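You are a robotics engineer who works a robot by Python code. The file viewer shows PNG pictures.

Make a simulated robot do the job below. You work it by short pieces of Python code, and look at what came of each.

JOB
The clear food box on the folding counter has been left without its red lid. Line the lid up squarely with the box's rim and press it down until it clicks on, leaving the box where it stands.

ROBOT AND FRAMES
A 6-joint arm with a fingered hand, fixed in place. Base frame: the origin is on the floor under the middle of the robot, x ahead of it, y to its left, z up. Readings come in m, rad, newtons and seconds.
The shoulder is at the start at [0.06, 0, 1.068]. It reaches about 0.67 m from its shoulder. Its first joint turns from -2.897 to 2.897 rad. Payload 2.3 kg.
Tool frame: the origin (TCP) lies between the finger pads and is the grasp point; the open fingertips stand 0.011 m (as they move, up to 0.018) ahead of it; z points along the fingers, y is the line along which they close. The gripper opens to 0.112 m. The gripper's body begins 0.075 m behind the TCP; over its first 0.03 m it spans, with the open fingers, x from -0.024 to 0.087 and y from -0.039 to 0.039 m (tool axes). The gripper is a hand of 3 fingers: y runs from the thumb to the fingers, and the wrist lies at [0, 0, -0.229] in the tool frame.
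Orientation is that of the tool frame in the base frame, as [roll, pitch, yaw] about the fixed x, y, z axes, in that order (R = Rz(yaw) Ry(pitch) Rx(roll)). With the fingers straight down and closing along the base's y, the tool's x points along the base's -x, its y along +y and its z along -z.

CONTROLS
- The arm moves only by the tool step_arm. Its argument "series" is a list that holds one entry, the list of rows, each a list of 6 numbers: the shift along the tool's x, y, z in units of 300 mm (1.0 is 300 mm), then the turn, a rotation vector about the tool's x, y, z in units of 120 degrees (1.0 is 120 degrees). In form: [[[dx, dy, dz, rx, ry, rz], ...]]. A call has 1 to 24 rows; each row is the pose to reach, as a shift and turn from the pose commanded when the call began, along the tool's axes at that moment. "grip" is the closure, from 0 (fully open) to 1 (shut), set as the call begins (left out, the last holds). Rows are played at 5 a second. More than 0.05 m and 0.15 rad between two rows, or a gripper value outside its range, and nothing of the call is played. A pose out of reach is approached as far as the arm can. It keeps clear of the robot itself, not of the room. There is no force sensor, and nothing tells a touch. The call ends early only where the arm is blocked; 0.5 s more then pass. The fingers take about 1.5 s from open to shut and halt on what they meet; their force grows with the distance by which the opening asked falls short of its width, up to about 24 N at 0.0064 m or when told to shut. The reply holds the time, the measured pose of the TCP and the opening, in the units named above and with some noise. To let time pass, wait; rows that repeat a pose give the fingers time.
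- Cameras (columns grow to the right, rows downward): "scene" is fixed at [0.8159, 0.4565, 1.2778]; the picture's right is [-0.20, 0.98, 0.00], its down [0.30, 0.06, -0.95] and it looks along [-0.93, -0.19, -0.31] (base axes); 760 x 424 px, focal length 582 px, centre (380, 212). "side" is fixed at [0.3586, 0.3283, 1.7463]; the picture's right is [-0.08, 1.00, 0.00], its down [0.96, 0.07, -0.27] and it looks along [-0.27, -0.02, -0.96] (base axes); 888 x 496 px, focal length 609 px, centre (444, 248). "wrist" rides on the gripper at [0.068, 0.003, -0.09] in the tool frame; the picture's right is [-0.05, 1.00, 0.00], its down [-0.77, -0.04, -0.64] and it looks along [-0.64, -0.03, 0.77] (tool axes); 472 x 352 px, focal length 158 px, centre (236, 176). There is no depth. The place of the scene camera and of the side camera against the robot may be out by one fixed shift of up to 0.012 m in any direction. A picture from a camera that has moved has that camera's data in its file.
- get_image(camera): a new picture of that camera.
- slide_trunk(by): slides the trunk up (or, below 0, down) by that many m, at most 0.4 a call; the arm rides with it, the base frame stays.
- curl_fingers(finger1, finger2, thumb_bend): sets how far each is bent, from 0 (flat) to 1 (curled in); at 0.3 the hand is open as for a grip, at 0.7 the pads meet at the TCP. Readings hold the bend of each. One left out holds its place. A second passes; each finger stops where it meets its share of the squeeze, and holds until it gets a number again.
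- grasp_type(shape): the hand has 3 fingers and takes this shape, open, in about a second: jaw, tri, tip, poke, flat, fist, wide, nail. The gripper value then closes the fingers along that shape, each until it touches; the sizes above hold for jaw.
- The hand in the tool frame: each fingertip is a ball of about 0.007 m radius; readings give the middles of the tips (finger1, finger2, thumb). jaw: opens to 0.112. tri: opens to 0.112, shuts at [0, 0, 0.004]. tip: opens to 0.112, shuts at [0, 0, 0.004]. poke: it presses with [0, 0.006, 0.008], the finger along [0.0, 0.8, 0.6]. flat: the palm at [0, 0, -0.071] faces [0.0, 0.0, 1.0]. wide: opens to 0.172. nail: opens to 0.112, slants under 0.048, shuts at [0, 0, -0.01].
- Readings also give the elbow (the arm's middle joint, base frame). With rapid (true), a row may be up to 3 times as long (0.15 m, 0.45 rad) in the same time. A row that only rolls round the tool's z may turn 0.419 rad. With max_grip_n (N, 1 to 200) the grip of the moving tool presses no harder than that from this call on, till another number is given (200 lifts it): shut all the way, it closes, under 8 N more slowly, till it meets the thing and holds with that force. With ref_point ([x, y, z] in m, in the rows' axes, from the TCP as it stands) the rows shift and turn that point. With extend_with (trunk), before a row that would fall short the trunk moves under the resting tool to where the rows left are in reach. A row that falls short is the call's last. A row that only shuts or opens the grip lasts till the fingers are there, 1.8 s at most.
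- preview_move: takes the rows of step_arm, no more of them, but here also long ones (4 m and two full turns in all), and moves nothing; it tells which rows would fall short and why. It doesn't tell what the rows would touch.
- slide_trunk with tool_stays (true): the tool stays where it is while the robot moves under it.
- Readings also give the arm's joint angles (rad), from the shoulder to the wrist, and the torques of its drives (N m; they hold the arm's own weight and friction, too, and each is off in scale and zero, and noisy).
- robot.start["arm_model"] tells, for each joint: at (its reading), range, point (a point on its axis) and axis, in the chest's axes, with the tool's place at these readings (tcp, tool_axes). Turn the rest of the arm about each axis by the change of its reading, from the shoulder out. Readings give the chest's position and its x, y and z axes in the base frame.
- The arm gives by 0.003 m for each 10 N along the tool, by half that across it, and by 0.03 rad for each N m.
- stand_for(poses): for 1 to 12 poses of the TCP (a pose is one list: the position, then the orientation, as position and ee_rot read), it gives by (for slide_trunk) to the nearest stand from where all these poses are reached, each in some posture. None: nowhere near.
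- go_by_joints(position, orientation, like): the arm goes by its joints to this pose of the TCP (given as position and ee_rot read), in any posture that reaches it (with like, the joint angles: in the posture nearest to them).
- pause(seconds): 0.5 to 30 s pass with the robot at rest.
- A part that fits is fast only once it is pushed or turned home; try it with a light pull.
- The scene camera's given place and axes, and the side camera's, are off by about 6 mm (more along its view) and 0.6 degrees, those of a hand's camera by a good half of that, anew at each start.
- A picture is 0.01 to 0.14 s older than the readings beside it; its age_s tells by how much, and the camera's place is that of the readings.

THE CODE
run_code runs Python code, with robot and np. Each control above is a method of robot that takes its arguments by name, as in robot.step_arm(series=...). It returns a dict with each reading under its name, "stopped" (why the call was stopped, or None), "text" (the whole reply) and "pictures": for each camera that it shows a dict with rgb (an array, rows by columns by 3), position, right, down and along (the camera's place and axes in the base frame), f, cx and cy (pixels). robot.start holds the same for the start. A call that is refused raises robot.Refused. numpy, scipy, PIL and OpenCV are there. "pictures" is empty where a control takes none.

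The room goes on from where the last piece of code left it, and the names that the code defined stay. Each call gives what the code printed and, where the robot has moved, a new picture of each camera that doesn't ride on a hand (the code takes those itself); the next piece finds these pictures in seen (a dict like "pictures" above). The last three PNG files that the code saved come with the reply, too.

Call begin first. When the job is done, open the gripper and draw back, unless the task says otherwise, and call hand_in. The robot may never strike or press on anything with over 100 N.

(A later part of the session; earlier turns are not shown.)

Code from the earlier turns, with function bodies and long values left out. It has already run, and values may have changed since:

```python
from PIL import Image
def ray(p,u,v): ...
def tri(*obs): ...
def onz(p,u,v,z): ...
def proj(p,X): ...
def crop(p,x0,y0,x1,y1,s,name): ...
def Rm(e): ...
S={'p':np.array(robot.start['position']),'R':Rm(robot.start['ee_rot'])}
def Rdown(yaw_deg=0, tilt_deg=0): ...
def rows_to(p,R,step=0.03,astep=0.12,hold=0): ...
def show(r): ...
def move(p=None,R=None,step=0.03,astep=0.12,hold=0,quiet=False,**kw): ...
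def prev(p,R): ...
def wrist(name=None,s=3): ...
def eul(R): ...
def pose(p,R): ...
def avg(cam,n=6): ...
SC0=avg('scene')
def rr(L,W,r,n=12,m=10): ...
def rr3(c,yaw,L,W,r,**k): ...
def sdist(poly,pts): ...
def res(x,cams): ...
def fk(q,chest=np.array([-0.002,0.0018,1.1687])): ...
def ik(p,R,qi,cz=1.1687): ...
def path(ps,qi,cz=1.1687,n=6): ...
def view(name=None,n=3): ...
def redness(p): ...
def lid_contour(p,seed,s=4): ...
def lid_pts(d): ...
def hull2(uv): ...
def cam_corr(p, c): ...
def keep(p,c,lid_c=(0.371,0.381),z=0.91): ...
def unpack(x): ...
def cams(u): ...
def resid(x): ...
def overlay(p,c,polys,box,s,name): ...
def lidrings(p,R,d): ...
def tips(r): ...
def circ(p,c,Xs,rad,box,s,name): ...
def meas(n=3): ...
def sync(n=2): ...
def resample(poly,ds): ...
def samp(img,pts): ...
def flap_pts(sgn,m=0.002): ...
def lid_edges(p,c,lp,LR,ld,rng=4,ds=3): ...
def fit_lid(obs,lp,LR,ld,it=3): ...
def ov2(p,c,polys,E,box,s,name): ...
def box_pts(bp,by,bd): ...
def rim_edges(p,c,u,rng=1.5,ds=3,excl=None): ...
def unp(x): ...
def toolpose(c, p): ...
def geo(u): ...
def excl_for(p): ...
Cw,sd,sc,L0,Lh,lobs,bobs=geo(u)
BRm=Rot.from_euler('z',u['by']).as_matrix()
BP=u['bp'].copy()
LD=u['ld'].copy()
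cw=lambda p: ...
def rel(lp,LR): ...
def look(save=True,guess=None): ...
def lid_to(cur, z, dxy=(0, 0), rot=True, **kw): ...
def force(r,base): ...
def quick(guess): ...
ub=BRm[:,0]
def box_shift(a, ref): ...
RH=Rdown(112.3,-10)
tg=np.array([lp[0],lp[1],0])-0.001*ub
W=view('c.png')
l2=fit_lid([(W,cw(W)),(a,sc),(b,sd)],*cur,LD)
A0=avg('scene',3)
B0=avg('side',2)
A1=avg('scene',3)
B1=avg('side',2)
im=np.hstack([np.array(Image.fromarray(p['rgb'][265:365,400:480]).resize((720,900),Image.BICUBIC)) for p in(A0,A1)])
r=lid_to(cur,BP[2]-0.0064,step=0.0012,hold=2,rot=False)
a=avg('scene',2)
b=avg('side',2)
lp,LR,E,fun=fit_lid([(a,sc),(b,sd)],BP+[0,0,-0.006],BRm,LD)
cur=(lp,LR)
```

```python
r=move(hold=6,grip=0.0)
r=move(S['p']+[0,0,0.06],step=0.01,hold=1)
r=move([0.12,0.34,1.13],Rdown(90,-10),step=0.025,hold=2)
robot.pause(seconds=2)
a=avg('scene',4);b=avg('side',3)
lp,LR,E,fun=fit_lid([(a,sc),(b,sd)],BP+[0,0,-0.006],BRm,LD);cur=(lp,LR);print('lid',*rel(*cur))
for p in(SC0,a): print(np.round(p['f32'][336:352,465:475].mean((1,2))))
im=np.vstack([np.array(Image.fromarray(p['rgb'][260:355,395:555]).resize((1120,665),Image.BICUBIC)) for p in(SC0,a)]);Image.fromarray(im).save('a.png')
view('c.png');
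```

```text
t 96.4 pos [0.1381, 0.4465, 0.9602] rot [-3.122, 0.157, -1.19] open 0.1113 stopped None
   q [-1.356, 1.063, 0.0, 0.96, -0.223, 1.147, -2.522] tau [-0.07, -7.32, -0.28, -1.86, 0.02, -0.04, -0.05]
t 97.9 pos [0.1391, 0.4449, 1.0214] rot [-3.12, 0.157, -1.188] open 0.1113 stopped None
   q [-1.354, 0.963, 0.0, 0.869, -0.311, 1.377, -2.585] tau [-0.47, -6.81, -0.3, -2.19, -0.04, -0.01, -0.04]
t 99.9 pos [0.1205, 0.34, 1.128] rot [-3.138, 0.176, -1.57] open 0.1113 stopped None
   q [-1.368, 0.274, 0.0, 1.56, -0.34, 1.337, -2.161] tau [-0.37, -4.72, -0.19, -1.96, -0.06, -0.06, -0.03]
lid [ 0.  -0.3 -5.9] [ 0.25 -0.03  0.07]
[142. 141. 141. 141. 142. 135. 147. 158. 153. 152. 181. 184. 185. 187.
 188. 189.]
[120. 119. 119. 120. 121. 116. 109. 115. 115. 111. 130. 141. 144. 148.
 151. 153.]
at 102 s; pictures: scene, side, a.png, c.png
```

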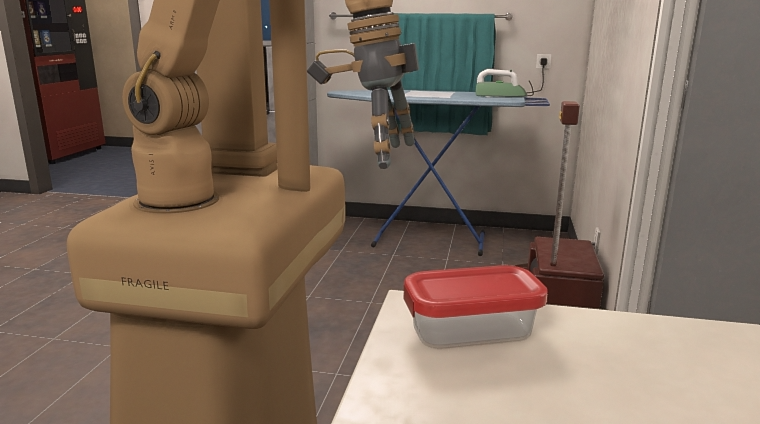

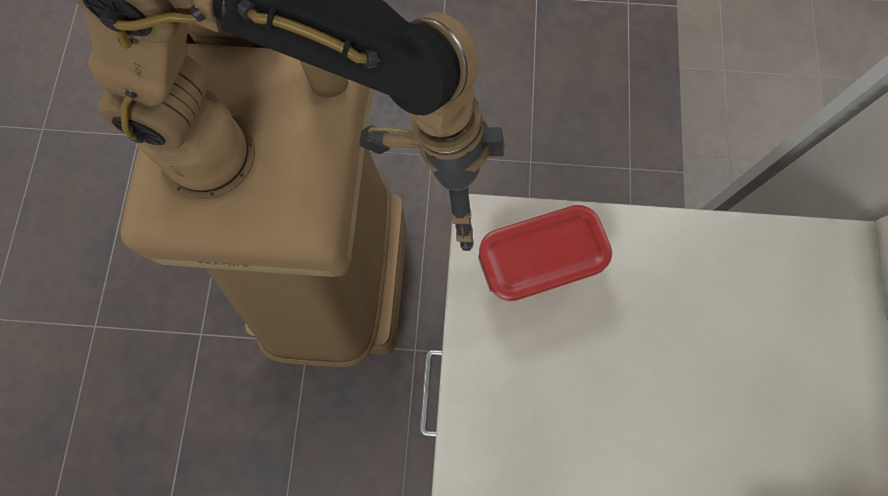

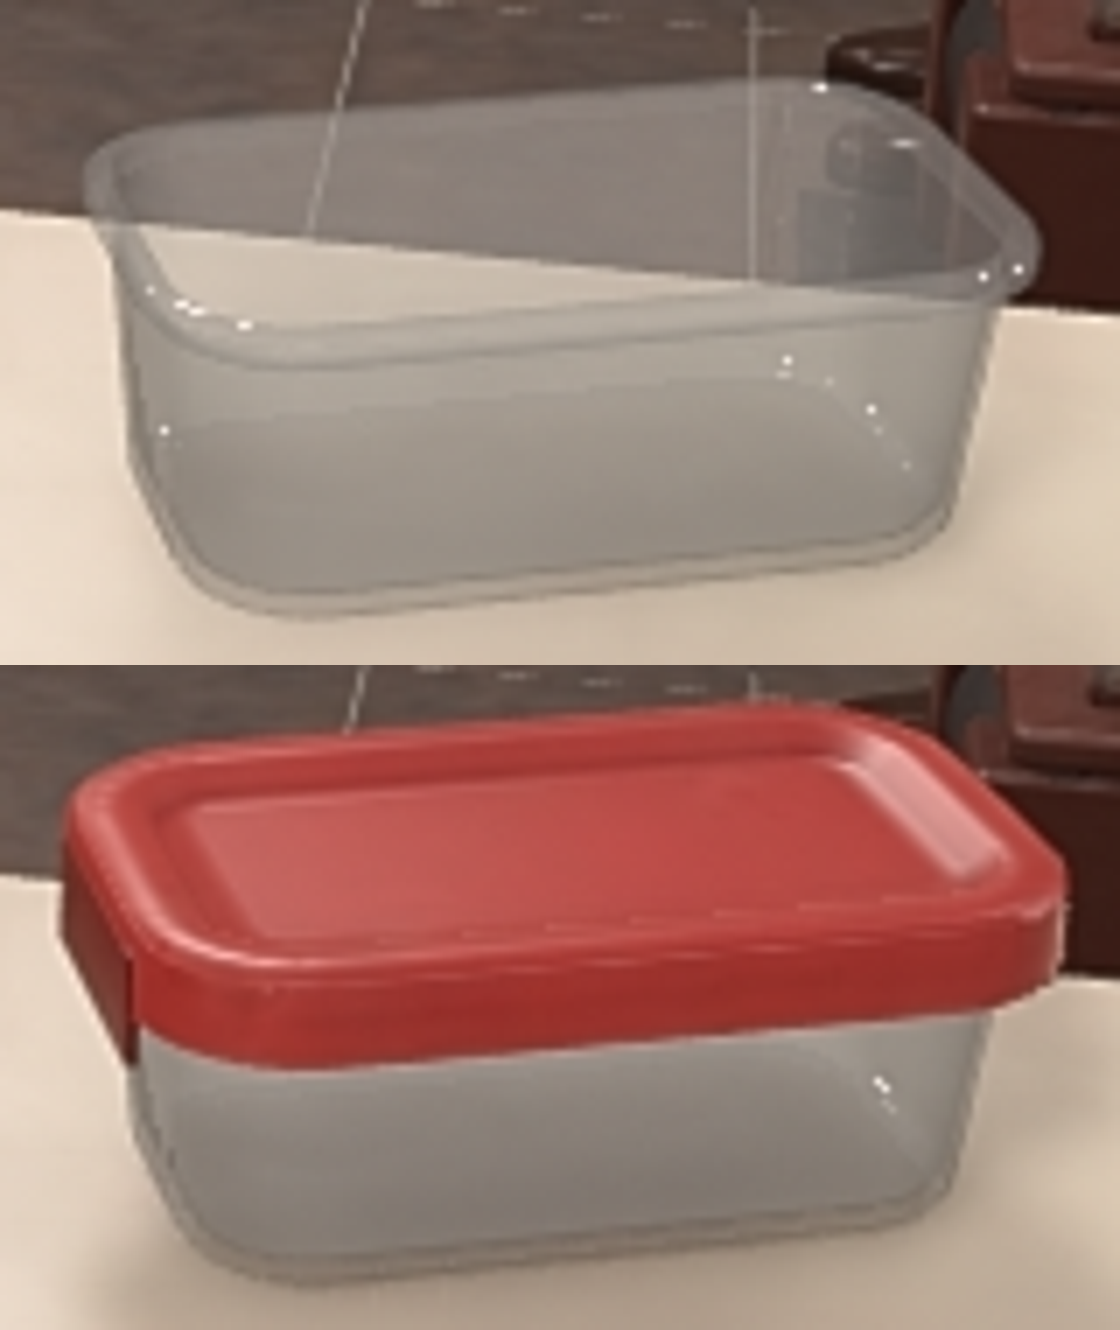

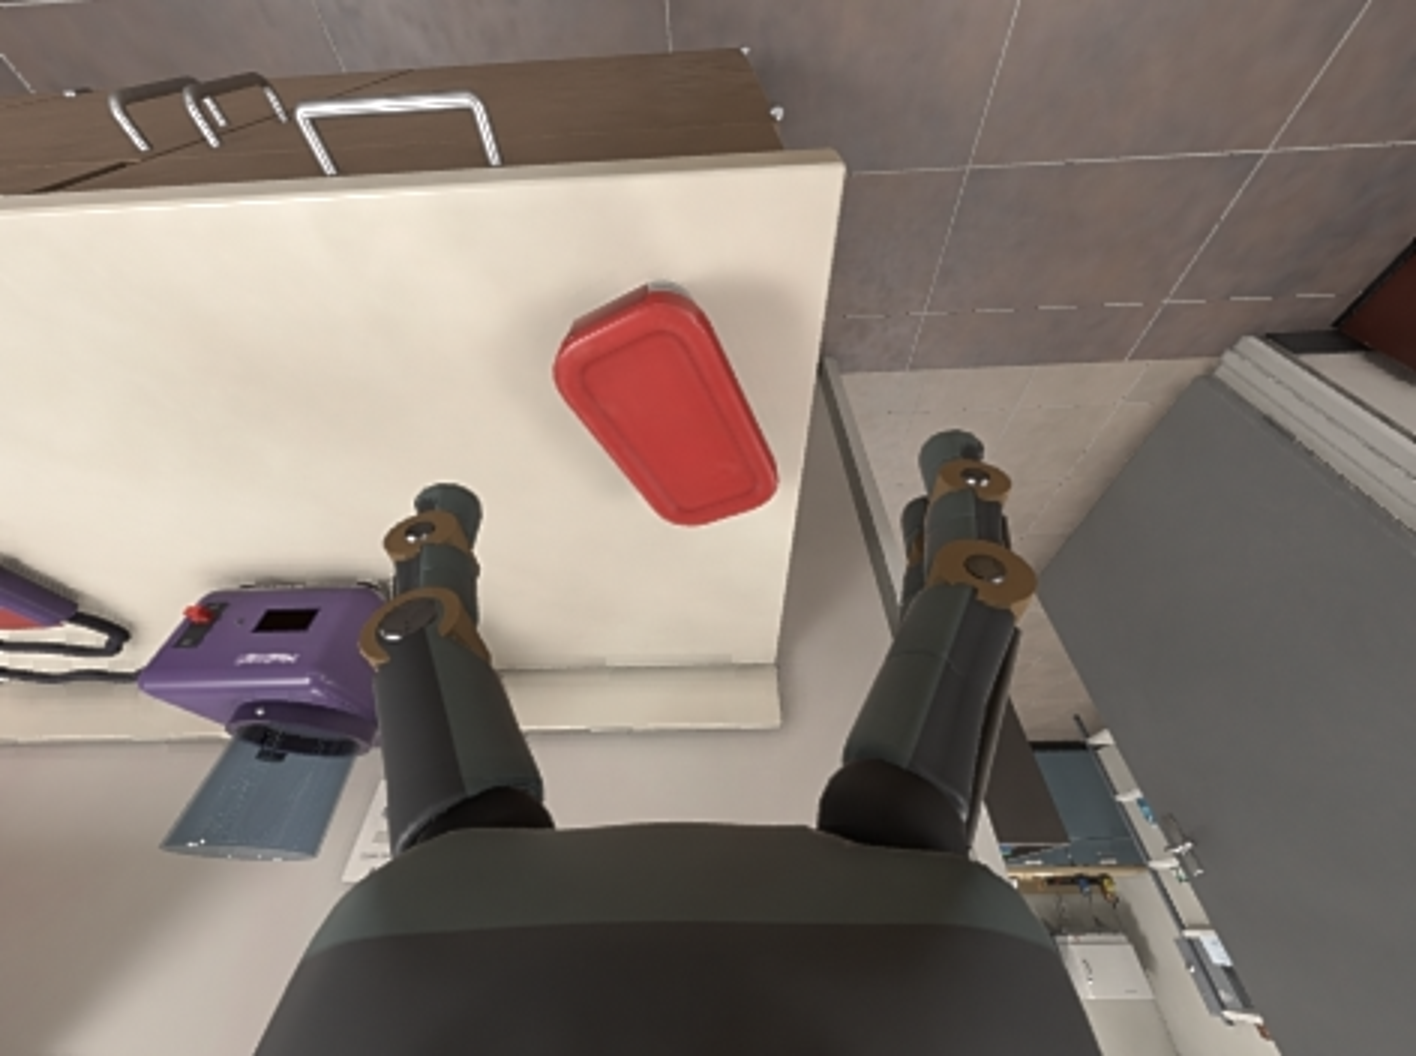

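Request:
hand_in()

```text
Handed in.
```

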